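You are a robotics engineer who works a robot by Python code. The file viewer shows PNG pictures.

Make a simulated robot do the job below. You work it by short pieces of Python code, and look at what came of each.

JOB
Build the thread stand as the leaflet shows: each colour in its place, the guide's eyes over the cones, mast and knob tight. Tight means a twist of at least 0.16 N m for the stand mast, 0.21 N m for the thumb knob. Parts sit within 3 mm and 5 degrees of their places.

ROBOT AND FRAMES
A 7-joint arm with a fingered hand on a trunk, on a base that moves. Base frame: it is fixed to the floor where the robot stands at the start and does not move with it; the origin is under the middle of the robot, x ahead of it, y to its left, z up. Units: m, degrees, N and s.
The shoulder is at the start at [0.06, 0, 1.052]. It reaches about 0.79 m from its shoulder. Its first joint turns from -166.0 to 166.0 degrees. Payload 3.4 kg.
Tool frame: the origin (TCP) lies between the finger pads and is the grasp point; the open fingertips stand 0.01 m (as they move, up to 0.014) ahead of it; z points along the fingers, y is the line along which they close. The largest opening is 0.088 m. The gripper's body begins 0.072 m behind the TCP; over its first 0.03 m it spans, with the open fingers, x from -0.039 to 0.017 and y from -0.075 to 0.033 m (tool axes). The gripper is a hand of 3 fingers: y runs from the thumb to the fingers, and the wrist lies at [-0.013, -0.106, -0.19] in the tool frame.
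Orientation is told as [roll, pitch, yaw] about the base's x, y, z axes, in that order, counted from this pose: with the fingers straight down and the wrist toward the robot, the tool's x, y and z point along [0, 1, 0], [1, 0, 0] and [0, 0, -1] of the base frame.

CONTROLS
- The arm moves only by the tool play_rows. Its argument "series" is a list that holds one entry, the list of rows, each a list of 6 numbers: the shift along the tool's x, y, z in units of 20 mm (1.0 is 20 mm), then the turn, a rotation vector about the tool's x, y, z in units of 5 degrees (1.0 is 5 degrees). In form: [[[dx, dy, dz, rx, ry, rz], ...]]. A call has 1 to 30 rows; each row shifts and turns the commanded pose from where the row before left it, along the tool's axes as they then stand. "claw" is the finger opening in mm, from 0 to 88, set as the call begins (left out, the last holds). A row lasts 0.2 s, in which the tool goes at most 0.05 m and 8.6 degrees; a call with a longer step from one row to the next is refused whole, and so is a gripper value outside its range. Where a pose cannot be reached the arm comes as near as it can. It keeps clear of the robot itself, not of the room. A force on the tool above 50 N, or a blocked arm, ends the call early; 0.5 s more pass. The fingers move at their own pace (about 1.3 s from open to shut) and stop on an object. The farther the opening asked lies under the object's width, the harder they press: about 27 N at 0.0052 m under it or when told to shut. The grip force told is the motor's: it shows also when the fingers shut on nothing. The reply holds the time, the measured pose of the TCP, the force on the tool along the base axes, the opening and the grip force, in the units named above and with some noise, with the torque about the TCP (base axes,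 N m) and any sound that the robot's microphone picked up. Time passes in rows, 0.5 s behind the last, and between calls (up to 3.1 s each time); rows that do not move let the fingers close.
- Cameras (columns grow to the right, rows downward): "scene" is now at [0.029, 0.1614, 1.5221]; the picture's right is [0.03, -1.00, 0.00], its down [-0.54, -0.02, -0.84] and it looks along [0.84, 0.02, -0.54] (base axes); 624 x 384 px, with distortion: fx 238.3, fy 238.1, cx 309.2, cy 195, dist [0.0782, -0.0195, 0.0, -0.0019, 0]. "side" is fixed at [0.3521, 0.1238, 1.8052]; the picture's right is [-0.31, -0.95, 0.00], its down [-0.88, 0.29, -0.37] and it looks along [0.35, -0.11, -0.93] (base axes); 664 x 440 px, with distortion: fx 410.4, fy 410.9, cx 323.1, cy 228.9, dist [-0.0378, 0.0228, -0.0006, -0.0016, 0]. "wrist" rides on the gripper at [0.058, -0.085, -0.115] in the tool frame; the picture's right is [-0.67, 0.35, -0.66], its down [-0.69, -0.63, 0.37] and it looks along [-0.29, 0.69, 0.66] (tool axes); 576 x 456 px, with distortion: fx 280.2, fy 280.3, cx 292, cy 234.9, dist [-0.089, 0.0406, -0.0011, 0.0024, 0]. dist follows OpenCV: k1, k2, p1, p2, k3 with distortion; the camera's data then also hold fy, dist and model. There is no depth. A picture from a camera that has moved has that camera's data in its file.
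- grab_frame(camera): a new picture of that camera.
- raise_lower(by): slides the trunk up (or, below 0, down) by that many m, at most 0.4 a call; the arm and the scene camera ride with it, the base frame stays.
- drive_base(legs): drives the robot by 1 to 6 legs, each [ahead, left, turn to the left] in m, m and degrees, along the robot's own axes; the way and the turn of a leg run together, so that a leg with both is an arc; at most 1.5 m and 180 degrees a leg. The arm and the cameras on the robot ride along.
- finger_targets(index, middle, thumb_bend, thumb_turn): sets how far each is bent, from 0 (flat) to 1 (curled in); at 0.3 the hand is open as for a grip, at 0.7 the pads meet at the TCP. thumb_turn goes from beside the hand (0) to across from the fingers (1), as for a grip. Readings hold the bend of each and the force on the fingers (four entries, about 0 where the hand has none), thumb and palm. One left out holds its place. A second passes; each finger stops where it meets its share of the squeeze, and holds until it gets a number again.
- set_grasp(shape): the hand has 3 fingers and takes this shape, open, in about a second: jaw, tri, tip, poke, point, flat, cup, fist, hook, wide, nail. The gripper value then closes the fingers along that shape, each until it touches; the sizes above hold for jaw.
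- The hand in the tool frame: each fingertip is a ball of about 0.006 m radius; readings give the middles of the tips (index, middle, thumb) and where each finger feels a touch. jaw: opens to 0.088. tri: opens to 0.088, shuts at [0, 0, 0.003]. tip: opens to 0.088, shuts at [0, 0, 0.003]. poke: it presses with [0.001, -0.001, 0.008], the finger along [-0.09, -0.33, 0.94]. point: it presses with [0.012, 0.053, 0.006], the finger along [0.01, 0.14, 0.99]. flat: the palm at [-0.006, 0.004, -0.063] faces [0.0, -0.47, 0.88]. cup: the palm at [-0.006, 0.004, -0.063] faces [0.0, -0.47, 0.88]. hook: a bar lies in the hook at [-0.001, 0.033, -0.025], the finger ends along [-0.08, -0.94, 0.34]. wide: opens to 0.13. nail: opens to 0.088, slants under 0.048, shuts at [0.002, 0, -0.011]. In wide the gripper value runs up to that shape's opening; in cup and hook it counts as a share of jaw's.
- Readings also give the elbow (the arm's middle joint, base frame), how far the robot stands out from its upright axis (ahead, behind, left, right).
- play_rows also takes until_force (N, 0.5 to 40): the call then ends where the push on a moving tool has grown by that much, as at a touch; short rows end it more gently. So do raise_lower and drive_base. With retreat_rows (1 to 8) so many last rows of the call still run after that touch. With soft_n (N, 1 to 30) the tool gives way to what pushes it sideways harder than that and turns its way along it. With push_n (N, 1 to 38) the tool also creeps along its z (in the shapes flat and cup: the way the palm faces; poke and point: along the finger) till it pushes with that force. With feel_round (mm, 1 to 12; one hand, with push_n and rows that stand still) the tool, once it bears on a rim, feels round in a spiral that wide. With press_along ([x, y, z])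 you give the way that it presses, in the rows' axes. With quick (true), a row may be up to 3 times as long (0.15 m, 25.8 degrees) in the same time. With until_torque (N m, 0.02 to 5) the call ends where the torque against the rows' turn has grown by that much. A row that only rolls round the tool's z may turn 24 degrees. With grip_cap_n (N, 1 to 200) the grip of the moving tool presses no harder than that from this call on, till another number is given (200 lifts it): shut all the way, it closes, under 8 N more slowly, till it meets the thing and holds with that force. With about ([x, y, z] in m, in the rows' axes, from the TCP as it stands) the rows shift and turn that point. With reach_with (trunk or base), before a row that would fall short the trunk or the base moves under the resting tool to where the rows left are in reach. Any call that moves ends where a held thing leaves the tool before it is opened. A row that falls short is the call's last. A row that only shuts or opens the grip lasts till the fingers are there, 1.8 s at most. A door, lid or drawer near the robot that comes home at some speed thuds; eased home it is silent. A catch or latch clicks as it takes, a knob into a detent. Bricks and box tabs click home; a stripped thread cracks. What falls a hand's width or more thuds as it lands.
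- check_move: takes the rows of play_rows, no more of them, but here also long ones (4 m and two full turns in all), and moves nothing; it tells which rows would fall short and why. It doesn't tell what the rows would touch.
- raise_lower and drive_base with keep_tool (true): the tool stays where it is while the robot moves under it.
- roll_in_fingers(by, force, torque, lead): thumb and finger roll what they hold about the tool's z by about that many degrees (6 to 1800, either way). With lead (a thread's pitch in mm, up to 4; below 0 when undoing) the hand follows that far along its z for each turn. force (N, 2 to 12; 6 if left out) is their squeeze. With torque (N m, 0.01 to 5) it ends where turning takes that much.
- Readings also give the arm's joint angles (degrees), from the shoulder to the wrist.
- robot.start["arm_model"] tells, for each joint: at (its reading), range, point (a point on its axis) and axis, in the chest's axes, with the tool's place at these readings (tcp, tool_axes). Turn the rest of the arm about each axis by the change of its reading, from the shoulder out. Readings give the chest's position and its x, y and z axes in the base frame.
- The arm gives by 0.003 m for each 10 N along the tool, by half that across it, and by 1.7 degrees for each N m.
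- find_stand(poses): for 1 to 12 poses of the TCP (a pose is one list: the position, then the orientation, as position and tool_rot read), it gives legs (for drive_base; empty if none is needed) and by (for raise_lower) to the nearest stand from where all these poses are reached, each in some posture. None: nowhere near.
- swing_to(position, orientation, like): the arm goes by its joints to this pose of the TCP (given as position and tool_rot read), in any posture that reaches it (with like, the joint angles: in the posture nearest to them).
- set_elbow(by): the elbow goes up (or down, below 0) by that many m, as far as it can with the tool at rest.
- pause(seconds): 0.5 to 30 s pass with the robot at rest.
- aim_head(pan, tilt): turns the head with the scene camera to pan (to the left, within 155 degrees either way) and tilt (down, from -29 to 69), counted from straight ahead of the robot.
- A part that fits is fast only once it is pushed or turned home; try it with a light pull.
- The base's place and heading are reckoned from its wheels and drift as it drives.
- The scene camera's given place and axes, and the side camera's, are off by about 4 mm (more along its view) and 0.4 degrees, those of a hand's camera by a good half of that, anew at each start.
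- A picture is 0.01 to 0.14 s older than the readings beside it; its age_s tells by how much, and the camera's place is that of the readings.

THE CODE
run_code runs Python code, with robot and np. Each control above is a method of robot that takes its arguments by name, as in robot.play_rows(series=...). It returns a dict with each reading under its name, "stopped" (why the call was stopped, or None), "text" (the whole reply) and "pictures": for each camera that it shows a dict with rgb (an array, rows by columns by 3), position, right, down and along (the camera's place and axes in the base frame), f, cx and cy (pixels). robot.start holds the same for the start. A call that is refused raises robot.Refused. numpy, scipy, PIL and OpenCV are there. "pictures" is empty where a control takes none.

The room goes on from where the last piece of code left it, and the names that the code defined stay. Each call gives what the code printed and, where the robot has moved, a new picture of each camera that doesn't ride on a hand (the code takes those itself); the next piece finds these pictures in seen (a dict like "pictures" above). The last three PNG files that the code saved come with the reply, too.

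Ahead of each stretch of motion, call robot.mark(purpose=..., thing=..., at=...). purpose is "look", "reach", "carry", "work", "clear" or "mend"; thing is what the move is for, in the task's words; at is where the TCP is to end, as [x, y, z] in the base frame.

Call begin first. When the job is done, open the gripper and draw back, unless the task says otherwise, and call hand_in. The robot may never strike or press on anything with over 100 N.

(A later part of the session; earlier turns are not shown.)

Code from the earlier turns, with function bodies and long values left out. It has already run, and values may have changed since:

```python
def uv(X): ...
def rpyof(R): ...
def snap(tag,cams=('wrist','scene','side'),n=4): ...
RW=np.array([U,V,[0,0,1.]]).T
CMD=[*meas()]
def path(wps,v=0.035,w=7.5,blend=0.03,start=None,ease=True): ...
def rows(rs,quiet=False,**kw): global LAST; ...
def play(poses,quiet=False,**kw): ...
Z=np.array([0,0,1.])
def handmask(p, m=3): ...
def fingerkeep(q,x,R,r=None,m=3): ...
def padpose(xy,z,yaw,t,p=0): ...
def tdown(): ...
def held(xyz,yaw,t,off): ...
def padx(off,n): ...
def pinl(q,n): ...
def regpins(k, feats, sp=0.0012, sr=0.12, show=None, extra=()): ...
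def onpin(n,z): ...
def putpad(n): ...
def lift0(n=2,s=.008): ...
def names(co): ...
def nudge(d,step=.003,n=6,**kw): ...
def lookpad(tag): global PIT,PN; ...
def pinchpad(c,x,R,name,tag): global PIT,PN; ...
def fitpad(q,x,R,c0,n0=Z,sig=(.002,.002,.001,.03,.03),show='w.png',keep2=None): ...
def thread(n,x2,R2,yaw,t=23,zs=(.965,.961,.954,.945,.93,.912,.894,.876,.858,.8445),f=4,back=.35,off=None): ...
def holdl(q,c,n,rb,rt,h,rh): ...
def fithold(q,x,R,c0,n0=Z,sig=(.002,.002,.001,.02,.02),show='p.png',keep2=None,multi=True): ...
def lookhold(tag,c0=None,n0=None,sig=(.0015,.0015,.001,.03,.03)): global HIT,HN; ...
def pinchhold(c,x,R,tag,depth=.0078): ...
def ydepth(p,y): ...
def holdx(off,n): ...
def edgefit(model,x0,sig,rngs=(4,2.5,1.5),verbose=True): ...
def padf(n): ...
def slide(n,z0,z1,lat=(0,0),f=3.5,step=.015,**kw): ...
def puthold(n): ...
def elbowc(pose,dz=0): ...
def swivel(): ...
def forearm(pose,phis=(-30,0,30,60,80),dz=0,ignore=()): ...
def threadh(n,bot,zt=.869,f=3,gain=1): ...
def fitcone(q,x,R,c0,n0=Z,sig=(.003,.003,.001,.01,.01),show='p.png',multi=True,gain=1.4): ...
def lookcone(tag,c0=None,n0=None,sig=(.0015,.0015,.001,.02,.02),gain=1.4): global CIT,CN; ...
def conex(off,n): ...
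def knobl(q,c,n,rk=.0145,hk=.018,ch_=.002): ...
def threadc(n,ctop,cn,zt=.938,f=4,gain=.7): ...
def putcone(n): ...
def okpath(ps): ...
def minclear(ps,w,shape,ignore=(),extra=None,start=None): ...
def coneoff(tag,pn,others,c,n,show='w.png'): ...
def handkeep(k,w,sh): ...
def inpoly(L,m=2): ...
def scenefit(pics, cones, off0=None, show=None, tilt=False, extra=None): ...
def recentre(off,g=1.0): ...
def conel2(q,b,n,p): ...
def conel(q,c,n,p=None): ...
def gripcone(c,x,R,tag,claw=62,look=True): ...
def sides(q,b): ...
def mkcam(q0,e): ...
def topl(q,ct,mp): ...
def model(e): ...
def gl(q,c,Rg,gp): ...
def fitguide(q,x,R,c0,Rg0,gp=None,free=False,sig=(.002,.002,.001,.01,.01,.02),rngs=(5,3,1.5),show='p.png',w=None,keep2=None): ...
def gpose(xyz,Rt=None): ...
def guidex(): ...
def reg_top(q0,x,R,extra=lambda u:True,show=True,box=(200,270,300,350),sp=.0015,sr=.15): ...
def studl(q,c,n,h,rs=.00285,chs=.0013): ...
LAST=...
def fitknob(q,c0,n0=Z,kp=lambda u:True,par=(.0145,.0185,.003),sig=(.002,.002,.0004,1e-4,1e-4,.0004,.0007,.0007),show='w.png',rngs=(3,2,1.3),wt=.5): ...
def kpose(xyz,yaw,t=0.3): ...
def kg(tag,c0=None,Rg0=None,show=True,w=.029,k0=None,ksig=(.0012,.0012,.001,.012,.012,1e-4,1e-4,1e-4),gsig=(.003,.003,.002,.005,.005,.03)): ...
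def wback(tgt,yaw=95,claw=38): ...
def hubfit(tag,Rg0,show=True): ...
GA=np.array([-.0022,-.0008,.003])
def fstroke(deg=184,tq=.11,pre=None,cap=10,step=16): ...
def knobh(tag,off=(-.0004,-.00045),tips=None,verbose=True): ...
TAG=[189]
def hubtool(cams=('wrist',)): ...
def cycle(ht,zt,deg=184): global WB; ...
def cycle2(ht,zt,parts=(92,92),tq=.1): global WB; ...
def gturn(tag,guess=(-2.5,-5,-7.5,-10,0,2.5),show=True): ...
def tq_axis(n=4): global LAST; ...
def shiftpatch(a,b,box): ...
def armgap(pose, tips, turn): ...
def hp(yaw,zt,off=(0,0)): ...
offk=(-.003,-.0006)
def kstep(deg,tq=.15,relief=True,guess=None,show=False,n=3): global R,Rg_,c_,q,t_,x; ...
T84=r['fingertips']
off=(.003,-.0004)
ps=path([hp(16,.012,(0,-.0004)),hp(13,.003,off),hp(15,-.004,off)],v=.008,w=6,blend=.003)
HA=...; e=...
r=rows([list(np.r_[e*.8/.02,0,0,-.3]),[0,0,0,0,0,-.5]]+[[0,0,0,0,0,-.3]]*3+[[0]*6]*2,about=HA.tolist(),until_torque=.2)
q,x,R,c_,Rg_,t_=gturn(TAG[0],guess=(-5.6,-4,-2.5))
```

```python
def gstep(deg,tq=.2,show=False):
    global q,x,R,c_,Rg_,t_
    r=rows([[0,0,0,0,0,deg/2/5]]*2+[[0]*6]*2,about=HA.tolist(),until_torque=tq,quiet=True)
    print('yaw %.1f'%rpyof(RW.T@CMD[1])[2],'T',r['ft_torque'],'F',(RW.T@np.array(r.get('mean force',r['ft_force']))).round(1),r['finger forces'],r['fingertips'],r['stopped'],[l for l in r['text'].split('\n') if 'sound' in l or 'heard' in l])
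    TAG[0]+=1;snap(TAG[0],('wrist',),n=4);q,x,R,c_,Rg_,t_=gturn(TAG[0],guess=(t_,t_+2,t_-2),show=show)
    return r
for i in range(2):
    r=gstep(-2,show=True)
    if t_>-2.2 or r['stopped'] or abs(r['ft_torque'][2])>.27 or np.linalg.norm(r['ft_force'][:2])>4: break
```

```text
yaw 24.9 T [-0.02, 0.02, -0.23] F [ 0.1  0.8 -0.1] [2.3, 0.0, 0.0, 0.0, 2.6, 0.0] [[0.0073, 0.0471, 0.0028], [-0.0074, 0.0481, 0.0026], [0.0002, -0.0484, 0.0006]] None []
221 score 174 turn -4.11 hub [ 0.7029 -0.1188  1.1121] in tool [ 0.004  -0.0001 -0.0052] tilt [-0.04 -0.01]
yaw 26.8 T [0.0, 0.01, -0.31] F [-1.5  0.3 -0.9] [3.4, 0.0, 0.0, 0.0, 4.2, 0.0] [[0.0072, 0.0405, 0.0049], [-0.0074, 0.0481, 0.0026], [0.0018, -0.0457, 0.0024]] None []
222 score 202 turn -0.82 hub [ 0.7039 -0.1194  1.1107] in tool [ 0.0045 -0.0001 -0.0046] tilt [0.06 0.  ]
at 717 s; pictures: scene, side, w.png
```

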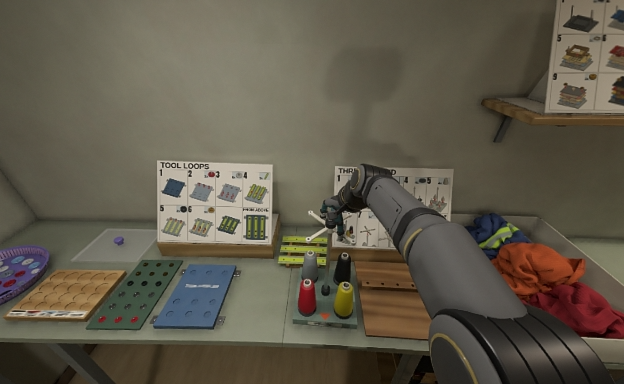

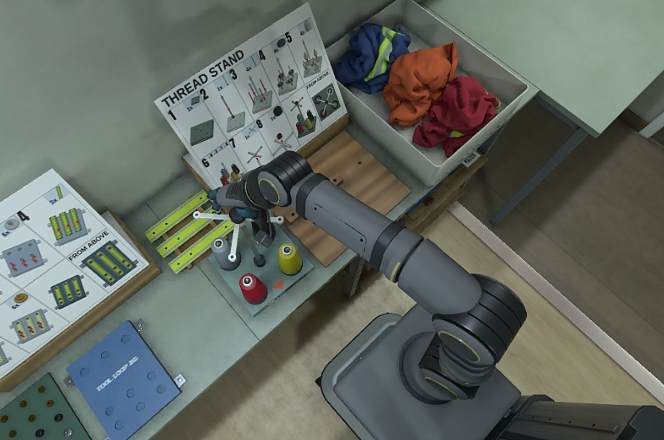

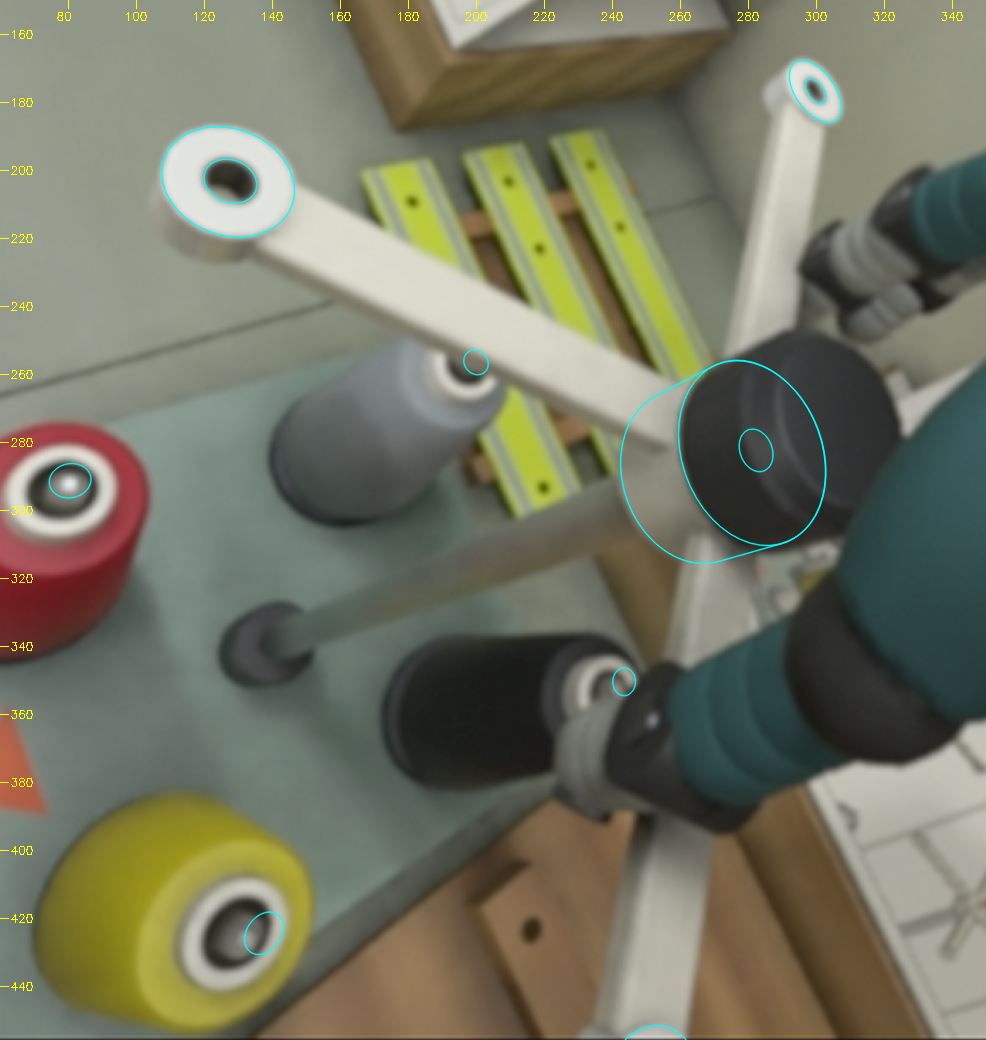

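```python
c_hub=CMD[0]+CMD[1]@(R.T@(c_-x))
p0=[hp(25,-.0046,(.0043,-.0001)),hp(22.5,-.0046,(.004,-.0002))]
ps=p0+path([hp(17,.001,(.002,-.0005)),hp(8,.0135,offk),hp(6,.0135,offk)],v=.008,w=6,blend=.003,start=p0[-1])
for p_ in ps: print(uv(p_[0]),rpyof(RW.T@p_[1]).round(1),armgap(p_,T84,-2.4))
robot.mark(purpose='work',thing='check the thumb knob is tight',at=list(map(float,ps[-1][0])))
if okpath(ps):
    r=play(ps)
    TAG[0]+=1;snap(TAG[0],n=6);q,x,R,c_,Rg_,t_=gturn(TAG[0],guess=(-1,-2.5,-4,-5.5))
    for nm,box in (('red top',(238,272,256,289)),('yellow top',(279,243,295,258)),('grey top',(211,237,226,251)),('triangle',(269,276,287,292)),('corner',(245,305,265,320))):
        print(nm,shiftpatch('S179','S%d'%TAG[0],box))
```

```text
[ 0.7062 -0.1229  1.1069] [ 0.  0. 25.] [np.float64(0.8), np.float64(14.7), np.float64(-0.2)]
[ 0.706  -0.1227  1.1069] [ 0.   0.  22.5] [np.float64(2.6), np.float64(16.3), np.float64(2.1)]
[ 0.7057 -0.1219  1.1092] [ 0.   0.  20.2] [np.float64(3.8), np.float64(17.2), np.float64(4.6)]
[ 0.7052 -0.1202  1.1142] [ 0.   0.  15.8] [np.float64(5.8), np.float64(18.7), np.float64(9.7)]
[ 0.7048 -0.118   1.1198] [ 0.   0.  11.7] [np.float64(8.4), np.float64(20.3), np.float64(15.5)]
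[ 0.7045 -0.1161  1.1246] [0.  0.  7.6] [np.float64(12.2), np.float64(22.7), np.float64(21.4)]
[ 0.7045 -0.116   1.125 ] [0. 0. 6.] [np.float64(13.3), np.float64(23.6), np.float64(22.6)]
7 every row is in reach
t 718.8 uv [ 0.7033 -0.1158  1.125 ] rot [-0.   0.2  6.7] F [0.8 0.2 0.2] T [0.012 0.027 0.02 ] w 0.0831 gf 0.1 ff [0.0, 0.0, 0.0, 0.1, 0.1, 0.0] q [-19.8, 3.1, -4.8, 92.9, -6.5, 47.7, 11.5] stopped: None
   | joints allow a turn about the tool's z of: [100.0, -110.0]
    cam [ 0.7041 -0.1169  1.1236] [0.07 0.12 6.78]    fk [ 0.7041 -0.1149  1.1251] [0.13 0.22 6.65]    fused [ 0.7038 -0.1159  1.1246] [0.06 0.18 6.71]
    aim [ 0.7045 -0.116   1.125 ]
223 score 209 turn -1.94 hub [ 0.7043 -0.1193  1.1106] in tool [-0.0024 -0.      0.0129] tilt [0.11 0.02]
red top [ 0.03 -0.01]
yellow top [ 0.01 -0.02]
grey top [0.01 0.01]
triangle [ 0.03 -0.02]
corner [0.01 0.01]
at 719 s; pictures: scene, side, w.png
```

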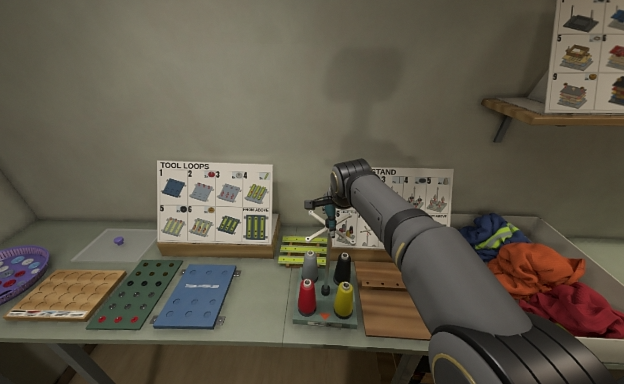

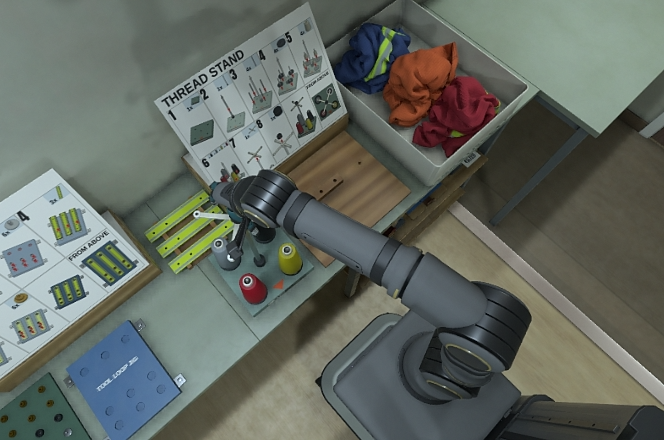

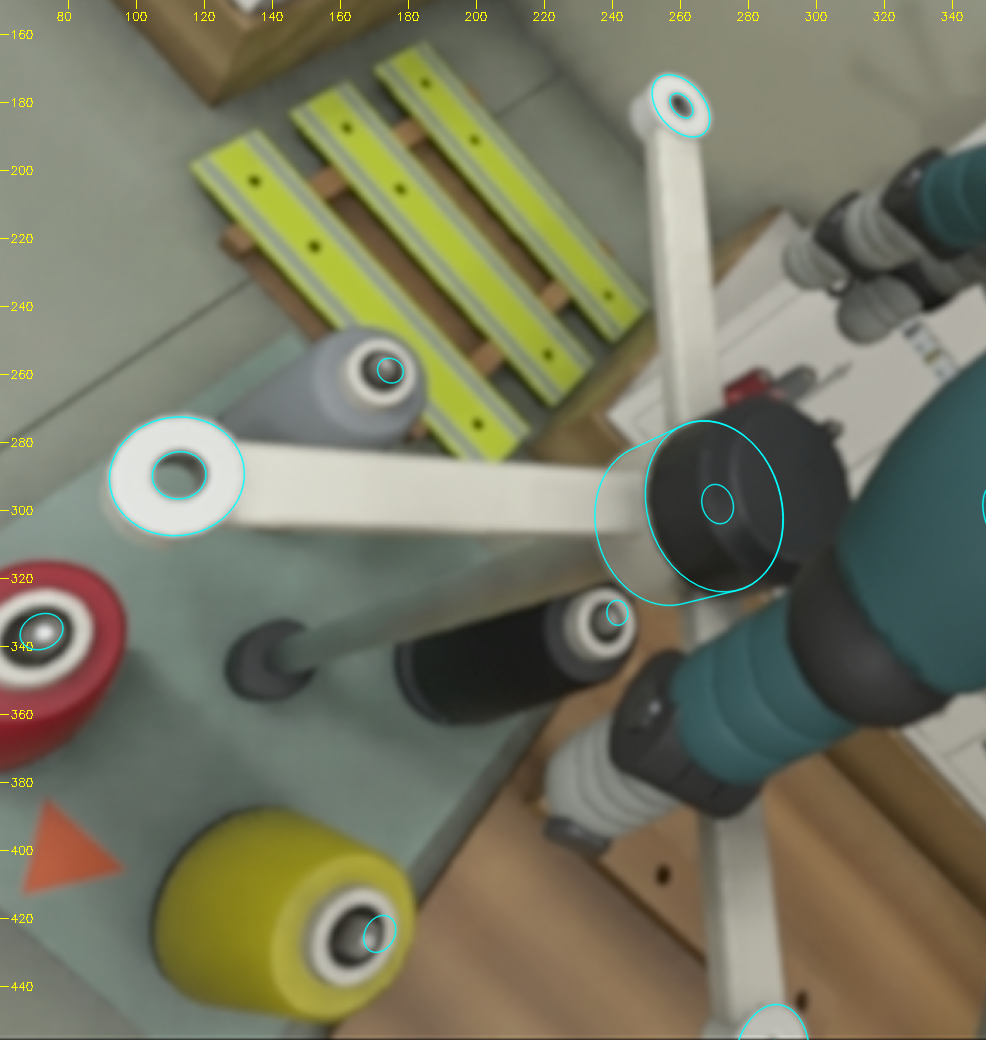

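```python
r=rows([[0]*6]*8,claw=0,grip_cap_n=27,soft_n=2.5)
print(r['fingertips'])
if np.linalg.norm(r['mean force'][:2])<4.5 and r['gripper_force']>15:
    r=rows([[0]*6]+[[.0002/.02,0,0,0,0,.6]]*4+[[0]*6]*2,about=GA.tolist(),claw=0,grip_cap_n=27,until_torque=.2)
    print(r['fingertips'])
TAG[0]+=1;snap(TAG[0],('wrist',),n=4);q,x,R,c_,Rg_,t_=gturn(TAG[0],guess=(-2,-4))
```

```text
t 723.0 uv [ 0.7037 -0.1122  1.1236] rot [0.1 0.1 6.9] F [-1.2  3.7  0.4] T [-0.021 -0.023  0.02 ] w 0.0158 gf 27.0 ff [8.3, 13.5, 0.0, 0.0, 20.8, 0.0] q [-20.0, 3.4, -4.6, 92.7, -6.7, 47.6, 11.8] stopped: None
   | mean force: [-1.41, 3.21, -0.01]
   | touch: [[0.0062, 0.0054, 0.0017], [-0.0112, 0.0137, 0.0025], [0.001, -0.0124, 0.0009]]
   | joints allow a turn about the tool's z of: [100.0, -110.0]
    cam [ 0.7045 -0.113   1.1229] [0.02 0.04 6.92]    fk [ 0.7047 -0.1113  1.1243] [0.07 0.19 6.84]    fused [ 0.7043 -0.1122  1.1236] [0.06 0.11 6.88]
[[0.0078, 0.0074, 0.0015], [-0.0124, 0.0158, 0.0028], [0.0035, -0.015, 0.0008]]
t 724.6 uv [ 0.7048 -0.1097  1.1247] rot [-0.  -0.2 -5.4] F [1.9 5.3 0.5] T [ 0.007 -0.058  0.13 ] w 0.0155 gf 27.1 ff [13.8, 16.6, 0.1, 0.0, 18.0, 0.1] q [-23.1, 4.2, -3.9, 91.7, -18.4, 50.9, 32.2] stopped: None
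   | mean force: [0.46, 3.89, 0.1]
   | touch: [[0.0028, 0.0058, 0.0021], [-0.0122, 0.0139, 0.0036], [-0.0002, -0.0111, 0.0011]]
   | joints allow a turn about the tool's z of: [80.0, -120.0]
    cam [ 0.7053 -0.1115  1.1238] [ 0.05 -0.21 -5.21]    fk [ 0.7052 -0.1099  1.1241] [ 0.2  -0.21 -5.2 ]    fused [ 0.7051 -0.1104  1.1242] [ 0.08 -0.21 -5.27]
[[0.006, 0.0069, 0.0016], [-0.0129, 0.0175, 0.0037], [0.0023, -0.0142, 0.0009]]
224 score 223 turn -3.04 hub [ 0.7037 -0.12    1.1115] in tool [-0.0087 -0.0009  0.0122] tilt [ 0.09 -0.02]
at 725 s; pictures: scene, side, w.png
```

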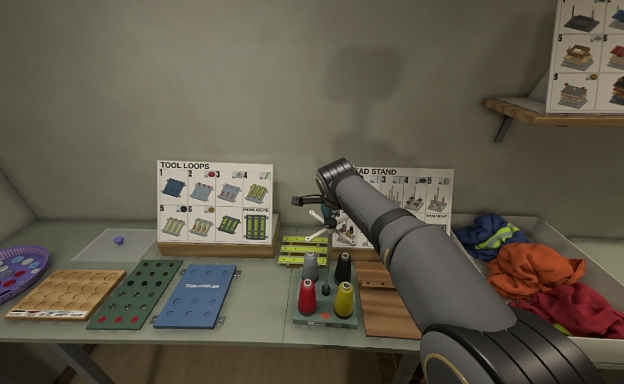

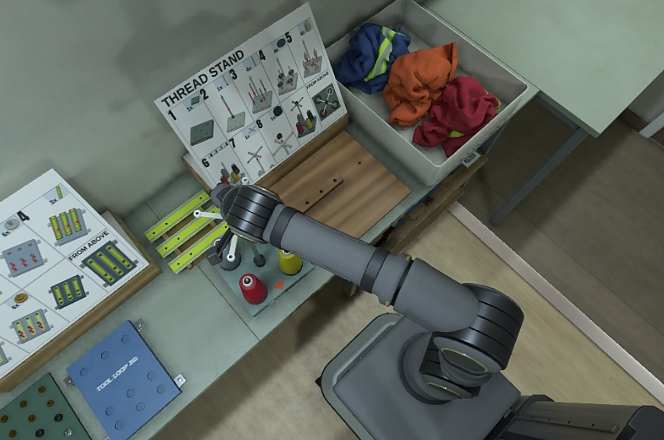

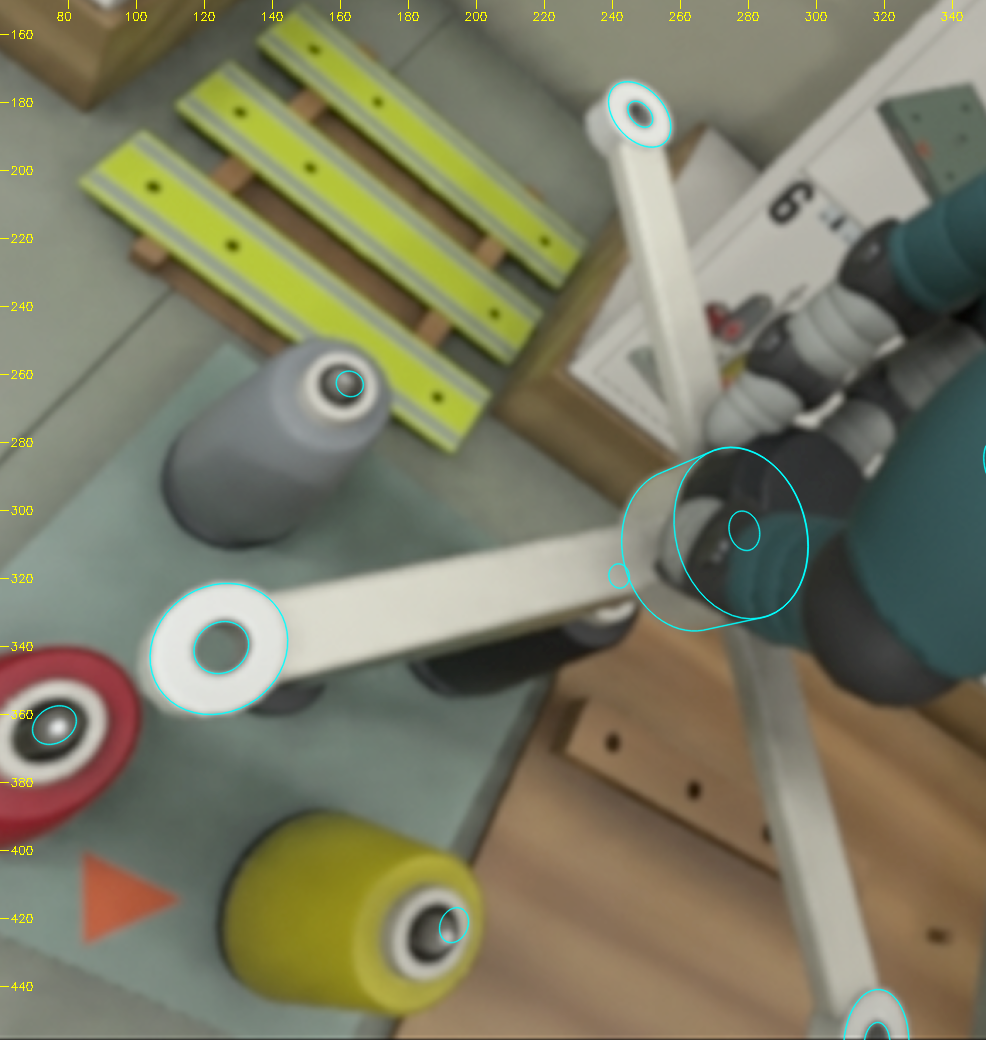

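```python
hit=R.T@(c_-x);e=hit-np.array([0,-.0006,.0132])
robot.mark(purpose='mend',thing='thumb knob: grip it centrally',at=list(map(float,CMD[0]+CMD[1]@e)))
r=rows([[0]*6,list(np.r_[e*.5/.02,0,0,-1.2]),list(np.r_[e*.45/.02,0,0,-1.2]),[0,0,0,0,0,-.6]],about=hit.tolist(),claw=44)
TAG[0]+=1;snap(TAG[0],('wrist',),n=4);q,x,R,c_,Rg_,t_=gturn(TAG[0],guess=(-2,-3.5));print(r['fingertips'])
```

```text
t 727.4 uv [ 0.7008 -0.1205  1.1261] rot [ 0.3 -0.3  9.6] F [ 1.3 -0.5  0.6] T [-0.018  0.008 -0.01 ] w 0.0448 gf 0.0 ff [0.0, 0.1, 0.1, 0.0, 0.0, 0.0] q [-18.6, 2.0, -5.2, 93.9, -2.9, 46.9, 5.7] stopped: None
   | joints allow a turn about the tool's z of: [100.0, -100.0]
    cam [ 0.7016 -0.1217  1.1259] [ 0.26 -0.32  9.63]    fk [ 0.7025 -0.1215  1.1271] [ 0.38 -0.29  9.38]    fused [ 0.7016 -0.1212  1.1264] [ 0.31 -0.3   9.53]
225 score 232 turn -2.46 hub [ 0.704  -0.1194  1.1109] in tool [0.0017 0.0027 0.015 ] tilt [ 0.04 -0.04]
[[0.0063, 0.0278, 0.0041], [-0.0071, 0.0275, 0.003], [0.0004, -0.0291, 0.004]]
at 727 s; pictures: scene, side, w.png
```

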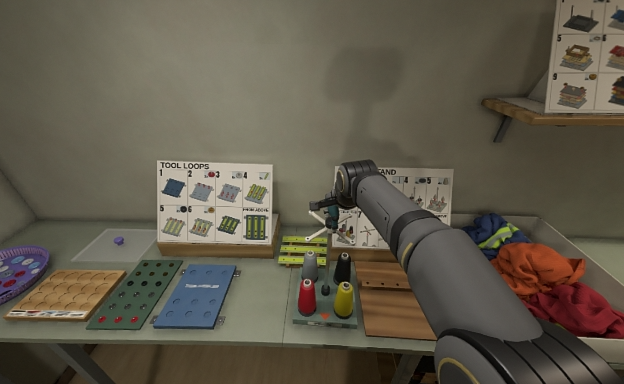

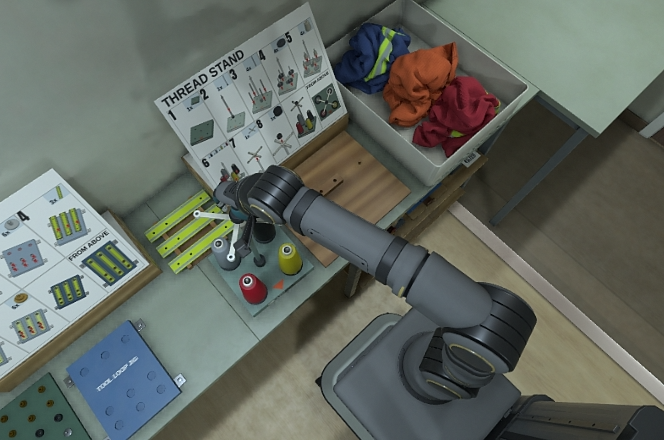

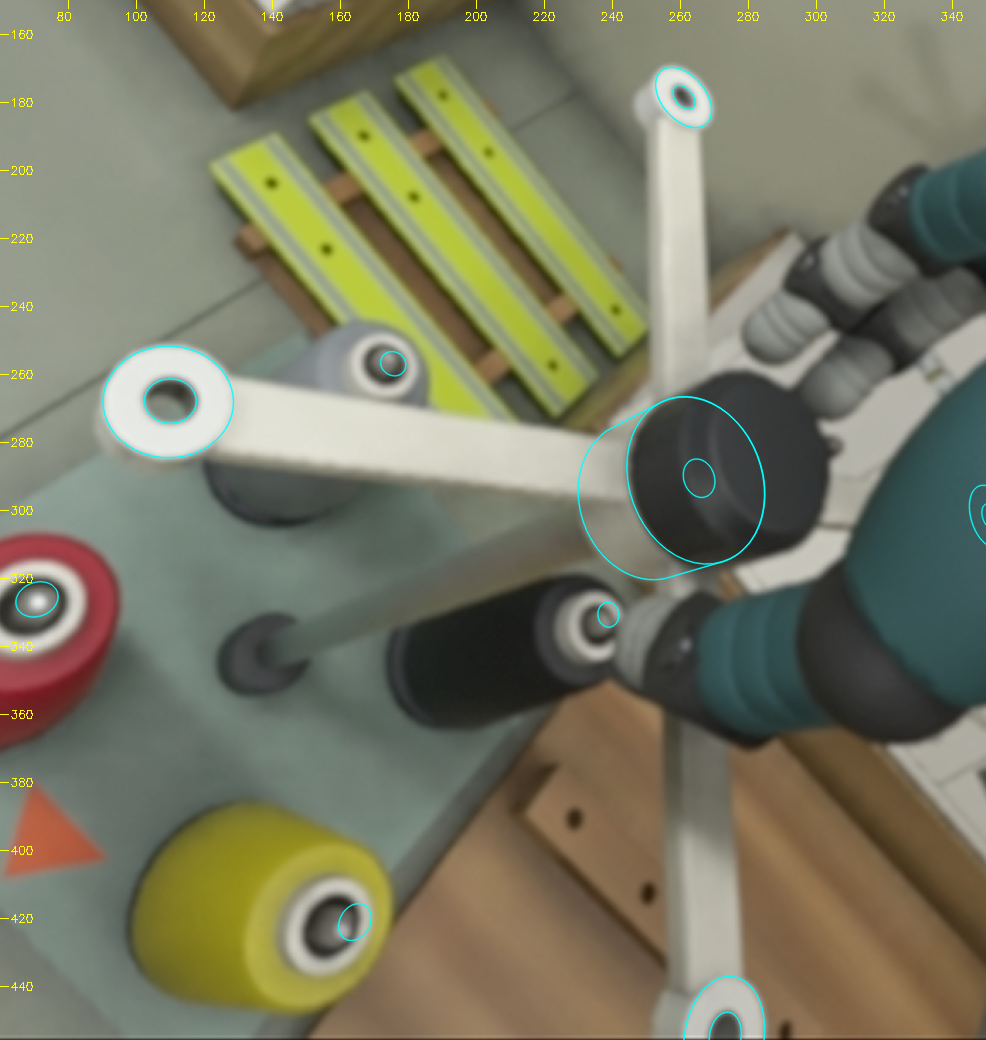

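```python
hit=R.T@(c_-x);e=(hit-np.array([-.0007,-.0006,.0132]))*.78
robot.mark(purpose='work',thing='check the thumb knob is tight',at=list(map(float,CMD[0]+CMD[1]@e)))
r=rows([list(np.r_[e/.02,0,0,0])]+[[0]*6]*5,claw=0,grip_cap_n=10)
TAG[0]+=1;snap(TAG[0],('wrist',),n=4);q,x,R,c_,Rg_,t_=gturn(TAG[0],guess=(-2.4,),show=False);print(r['fingertips'])
```

```text
t 729.0 uv [ 0.705  -0.1178  1.1232] rot [ 0.3 -0.3  9.5] F [2.6 0.9 0.2] T [ 0.014 -0.017  0.01 ] w 0.0221 gf 10.1 ff [4.7, 5.1, 0.0, 0.1, 8.5, 0.1] q [-18.8, 2.7, -5.0, 93.6, -3.0, 46.5, 6.1] stopped: None
   | mean force: [0.9, 1.08, 0.12]
   | touch: [[0.0049, 0.0119, 0.0037], [-0.0071, 0.0125, 0.0031], [-0.0002, -0.015, 0.0023]]
   | joints allow a turn about the tool's z of: [100.0, -100.0]
    cam [ 0.7047 -0.1187  1.1234] [ 0.29 -0.32  9.62]    fk [ 0.7052 -0.1174  1.1242] [ 0.46 -0.28  9.49]    fused [ 0.705  -0.118   1.1236] [ 0.35 -0.3   9.53]
226 score 208 turn -2.46 hub [ 0.704  -0.1194  1.1112] in tool [-0.0007 -0.0009  0.0122] tilt [0.09 0.  ]
[[0.0078, 0.0152, 0.0047], [-0.0075, 0.0167, 0.003], [0.0005, -0.0189, 0.0019]]
at 729 s; pictures: scene, side
```

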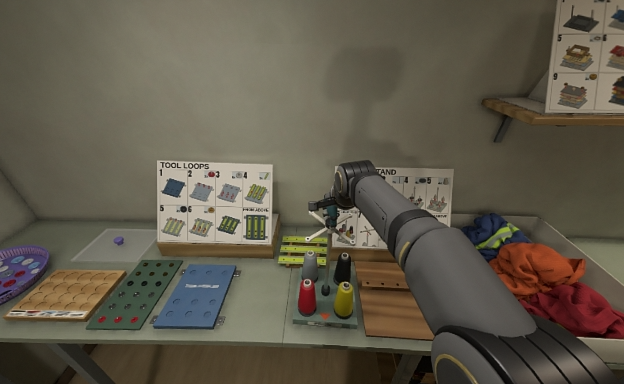

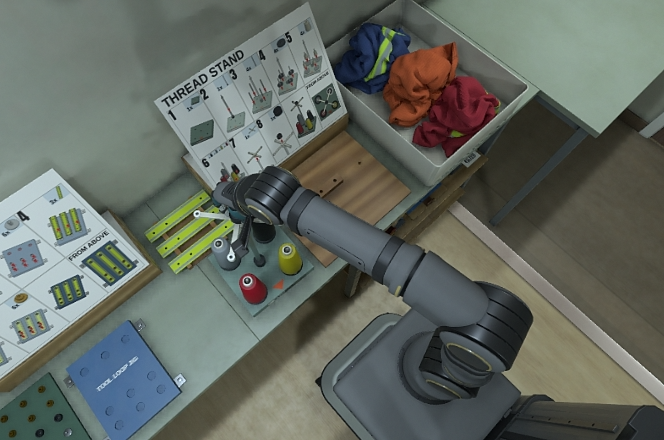

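```python
GA=np.array([-.0008,-.0009,.003])
r=rows([[0]*6]*2+[[0,0,0,0,0,.5]]*4+[[0]*6]*2,about=GA.tolist(),claw=0,grip_cap_n=25,until_torque=.22)
print(r['fingertips'])
TAG[0]+=1;snap(TAG[0],('wrist',),n=4);q,x,R,c_,Rg_,t_=gturn(TAG[0],guess=(-2.4,-4))
```

```text
t 731.1 uv [ 0.7045 -0.118   1.1232] rot [ 0.3 -0.2 -0.4] F [1.6 2.7 0. ] T [ 0.043 -0.074  0.12 ] w 0.0164 gf 24.9 ff [14.3, 11.1, 0.1, 0.0, 22.9, 0.1] q [-21.0, 2.9, -4.4, 93.2, -13.2, 48.6, 22.9] stopped: None
   | mean force: [0.12, 2.45, 0.34]
   | touch: [[0.0085, 0.0104, 0.0033], [-0.0057, 0.0132, 0.0038], [-0.001, -0.0138, 0.0013]]
   | joints allow a turn about the tool's z of: [90.0, -110.0]
    cam [ 0.7042 -0.1185  1.1245] [ 0.17 -0.21 -0.36]    fk [ 0.7051 -0.1186  1.1251] [ 0.27 -0.25 -0.31]    fused [ 0.7046 -0.1184  1.1243] [ 0.24 -0.22 -0.36]
[[0.0099, 0.0131, 0.0035], [-0.0078, 0.017, 0.0027], [-0.0016, -0.0167, 0.0021]]
227 score 242 turn -3.36 hub [ 0.7042 -0.1191  1.1121] in tool [-0.0006 -0.      0.0125] tilt [ 0.05 -0.03]
at 731 s; pictures: scene, side, w.png
```

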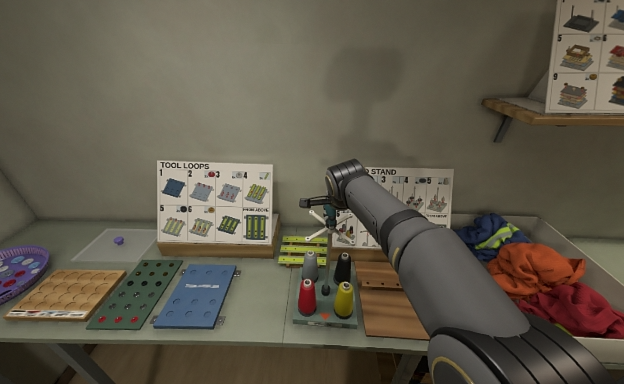

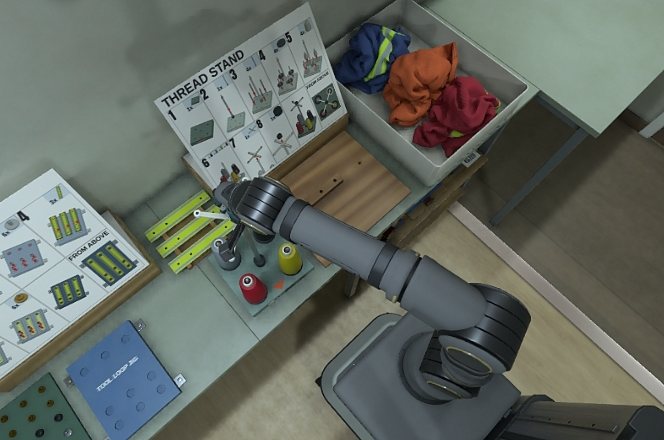

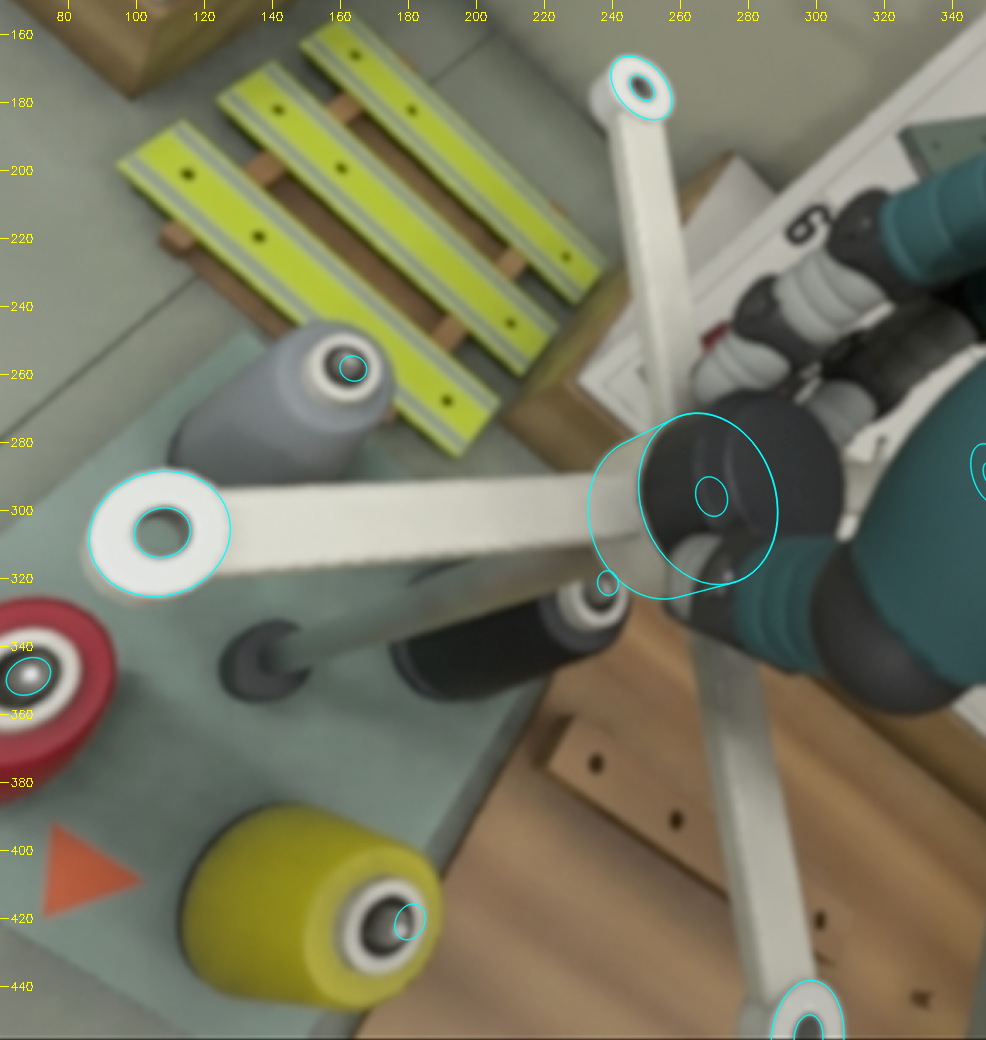

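```python
r=kstep(7,tq=.16,show=False)
def tq_axis(n=4):
    global LAST
    T=[];F=[]
    for i in range(n):
        LAST=robot.pause(seconds=0.5);T.append(LAST['ft_torque']);F.append(LAST['mean force'])
    Tz=[t[2] for t in T];T=np.mean(T,0);F=np.mean(F,0);r_=CMD[1]@((R.T@(c_-x))*[1,1,0]);ta=T[2]-np.cross(r_,F)[2]
    print('Tz',Tz,'mean %.3f about the axis %.3f'%(T[2],ta),'F',(RW.T@F).round(1),LAST['finger forces'],LAST['fingertips']);return ta
ta=tq_axis(2)
```

```text
yaw -7.1 T [0.03, 0.05, 0.17] F [-0.2  2.5 -0.4] [17.3, 11.9, 0.0, 0.1, 24.6, 0.0] [[0.0091, 0.013, 0.0025], [-0.0073, 0.0159, 0.003], [-0.0011, -0.0167, 0.0017]] None []
228 score 273 turn -3.61 hub [ 0.7038 -0.12    1.1116] in tool [-0.0008 -0.0004  0.0125] tilt [ 0.09 -0.03]
Tz [0.19, 0.19] mean 0.190 about the axis 0.191 F [-0.1  2.4 -0.2] [21.3, 13.3, 0.1, 0.0, 24.8, 0.0] [[0.0078, 0.0143, 0.0034], [-0.0088, 0.0162, 0.0033], [0.001, -0.0181, 0.0028]]
at 733 s; pictures: scene, side
```

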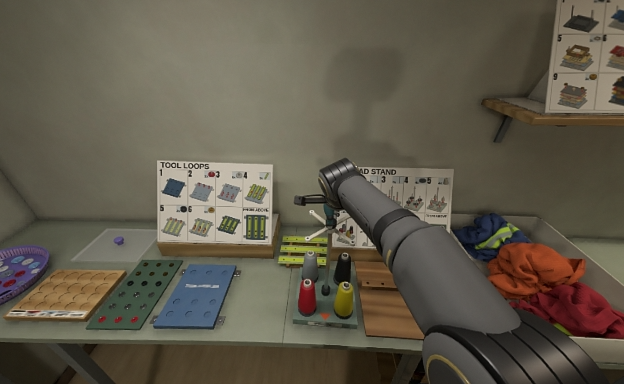

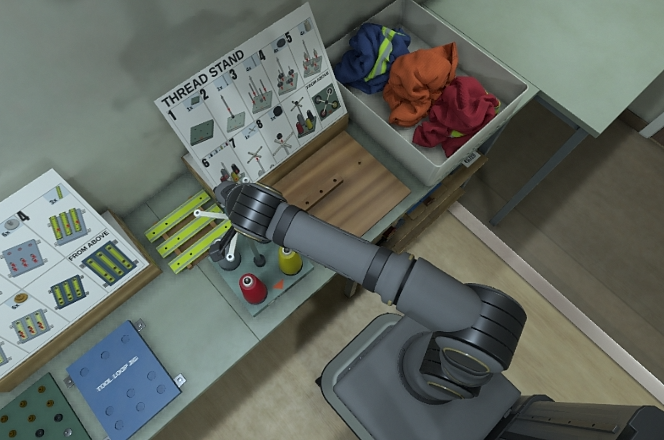

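```python
r=kstep(6,tq=.13,show=False)
ta=tq_axis(3)
```

```text
yaw -13.1 T [0.06, -0.02, 0.25] F [-1.2  2.1 -0.1] [19.9, 14.0, 0.1, 0.1, 25.8, 0.0] [[0.0078, 0.0143, 0.0034], [-0.0088, 0.0162, 0.0033], [-0.0009, -0.0177, 0.0021]] None []
229 score 288 turn -3.84 hub [ 0.7047 -0.1192  1.1106] in tool [-0.0011 -0.0009  0.0125] tilt [ 0.07 -0.06]
Tz [0.21, 0.24, 0.23] mean 0.227 about the axis 0.231 F [-1.4  2.4  0.3] [19.9, 14.0, 0.1, 0.1, 25.8, 0.0] [[0.0078, 0.0143, 0.0034], [-0.0088, 0.0162, 0.0033], [-0.0009, -0.0177, 0.0021]]
at 736 s; pictures: scene, side
```

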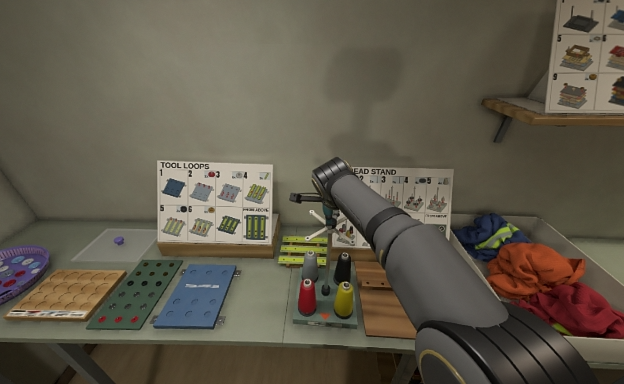

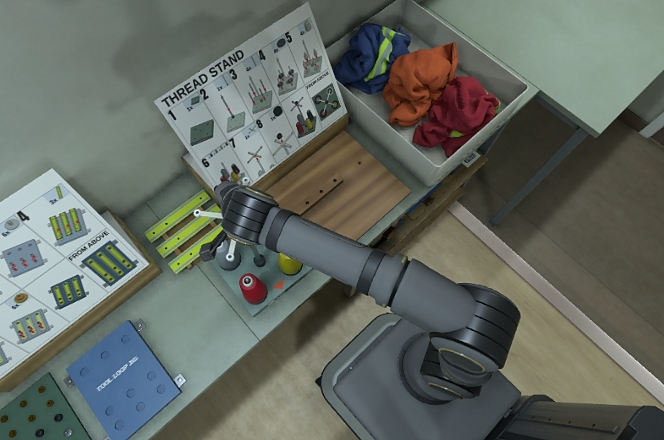

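```python
r=kstep(4,tq=.12,show=False,n=2)
ta=tq_axis(3)
```

```text
yaw -16.8 T [0.03, -0.04, 0.25] F [0.7 1.  1.2] [24.0, 17.6, 0.0, 0.0, 25.8, 0.0] [[0.0066, 0.0145, 0.0039], [-0.0088, 0.0162, 0.0033], [-0.0009, -0.0177, 0.0021]] None []
230 score 312 turn -4.02 hub [ 0.7048 -0.1191  1.1117] in tool [-0.0017 -0.0007  0.0124] tilt [ 0.15 -0.01]
Tz [0.15, 0.35, 0.18] mean 0.227 about the axis 0.224 F [2.2 0.2 0.7] [16.4, 13.4, 0.0, 0.1, 24.3, 0.1] [[0.0067, 0.0136, 0.004], [-0.0077, 0.0159, 0.0039], [0.0014, -0.0176, 0.0019]]
at 738 s; pictures: scene, side
```

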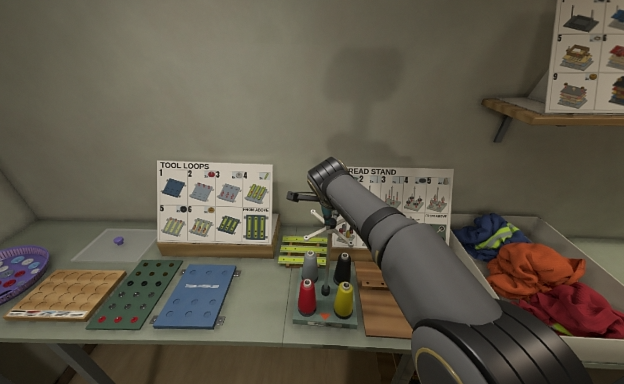

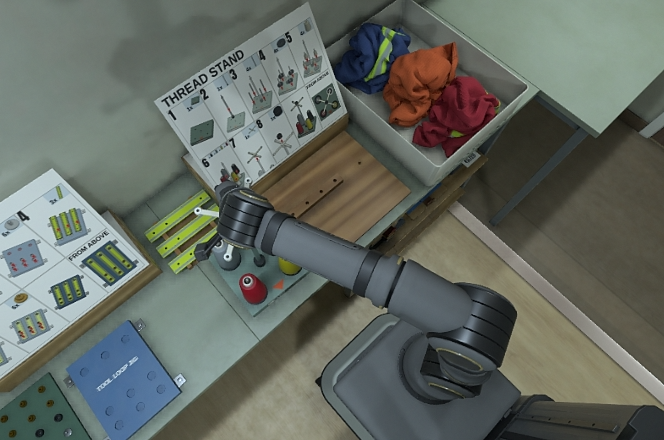

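```python
robot.mark(purpose='clear',thing='thumb knob',at=list(map(float,CMD[0]+Z*.025)))
r=rows([[0,0,0,0,0,-.7]]*3,about=GA.tolist(),until_torque=.3)
print(r['fingertips'])
r=rows([[0]*6,[0,0,-.008/.02,0,0,0],[0,0,-.014/.02,0,0,0]],claw=60)
TAG[0]+=1;snap(TAG[0],n=6);q,x,R,c_,Rg_,t_=gturn(TAG[0],guess=(-2.4,-4,-6))
for nm,box in (('red top',(238,272,256,289)),('triangle',(269,276,287,292)),('corner',(245,305,265,320))):
    print(nm,shiftpatch('S179','S%d'%TAG[0],box))
```

```text
t 739.5 uv [ 0.7045 -0.1194  1.1241] rot [-0.  -0.3 -7.2] F [ 2.5 -0.9  0. ] T [-0.04  -0.015  0.03 ] w 0.0172 gf 25.2 ff [15.2, 12.0, 0.0, 0.1, 22.7, 0.1] q [-22.6, 3.9, -3.7, 92.2, -19.8, 51.4, 34.3] stopped: None
   | touch: [[0.0038, 0.0119, 0.0042], [-0.0085, 0.0118, 0.0027], [0.0037, -0.0138, 0.0024]]
   | joints allow a turn about the tool's z of: [80.0, -120.0]
    cam [ 0.7055 -0.1173  1.1231] [-0.03 -0.3  -7.06]    fk [ 0.7056 -0.1181  1.1244] [-0.02 -0.18 -7.2 ]    fused [ 0.7052 -0.1183  1.1239] [-0.02 -0.26 -7.16]
[[0.0049, 0.0141, 0.0034], [-0.0095, 0.0153, 0.0028], [0.0032, -0.0174, 0.0019]]
t 742.0 uv [ 0.7041 -0.1181  1.1463] rot [-0.1  0.1 -6.8] F [ 0.5  0.2 -0.6] T [ 0.001 -0.022  0.01 ] w 0.0607 gf 0.1 ff [0.0, 0.0, 0.0, 0.1, 0.0, 0.0] q [-22.3, 4.2, -3.6, 87.6, -18.2, 55.5, 31.7] stopped: None
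   | joints allow a turn about the tool's z of: [80.0, -110.0]
    cam [ 0.7046 -0.1179  1.1462] [-0.15  0.04 -6.7 ]    fk [ 0.7049 -0.1182  1.1473] [-0.06  0.06 -6.76]    fused [ 0.7045 -0.1181  1.1466] [-0.1   0.07 -6.76]
231 score 270 turn -6.51 hub [ 0.7046 -0.1187  1.1119] in tool [-0.0007  0.      0.0343] tilt [ 0.11 -0.06]
red top [ 0.05 -0.  ]
triangle [ 0.06 -0.  ]
corner [ 0.02 -0.01]
at 742 s; pictures: scene, side, w.png
```

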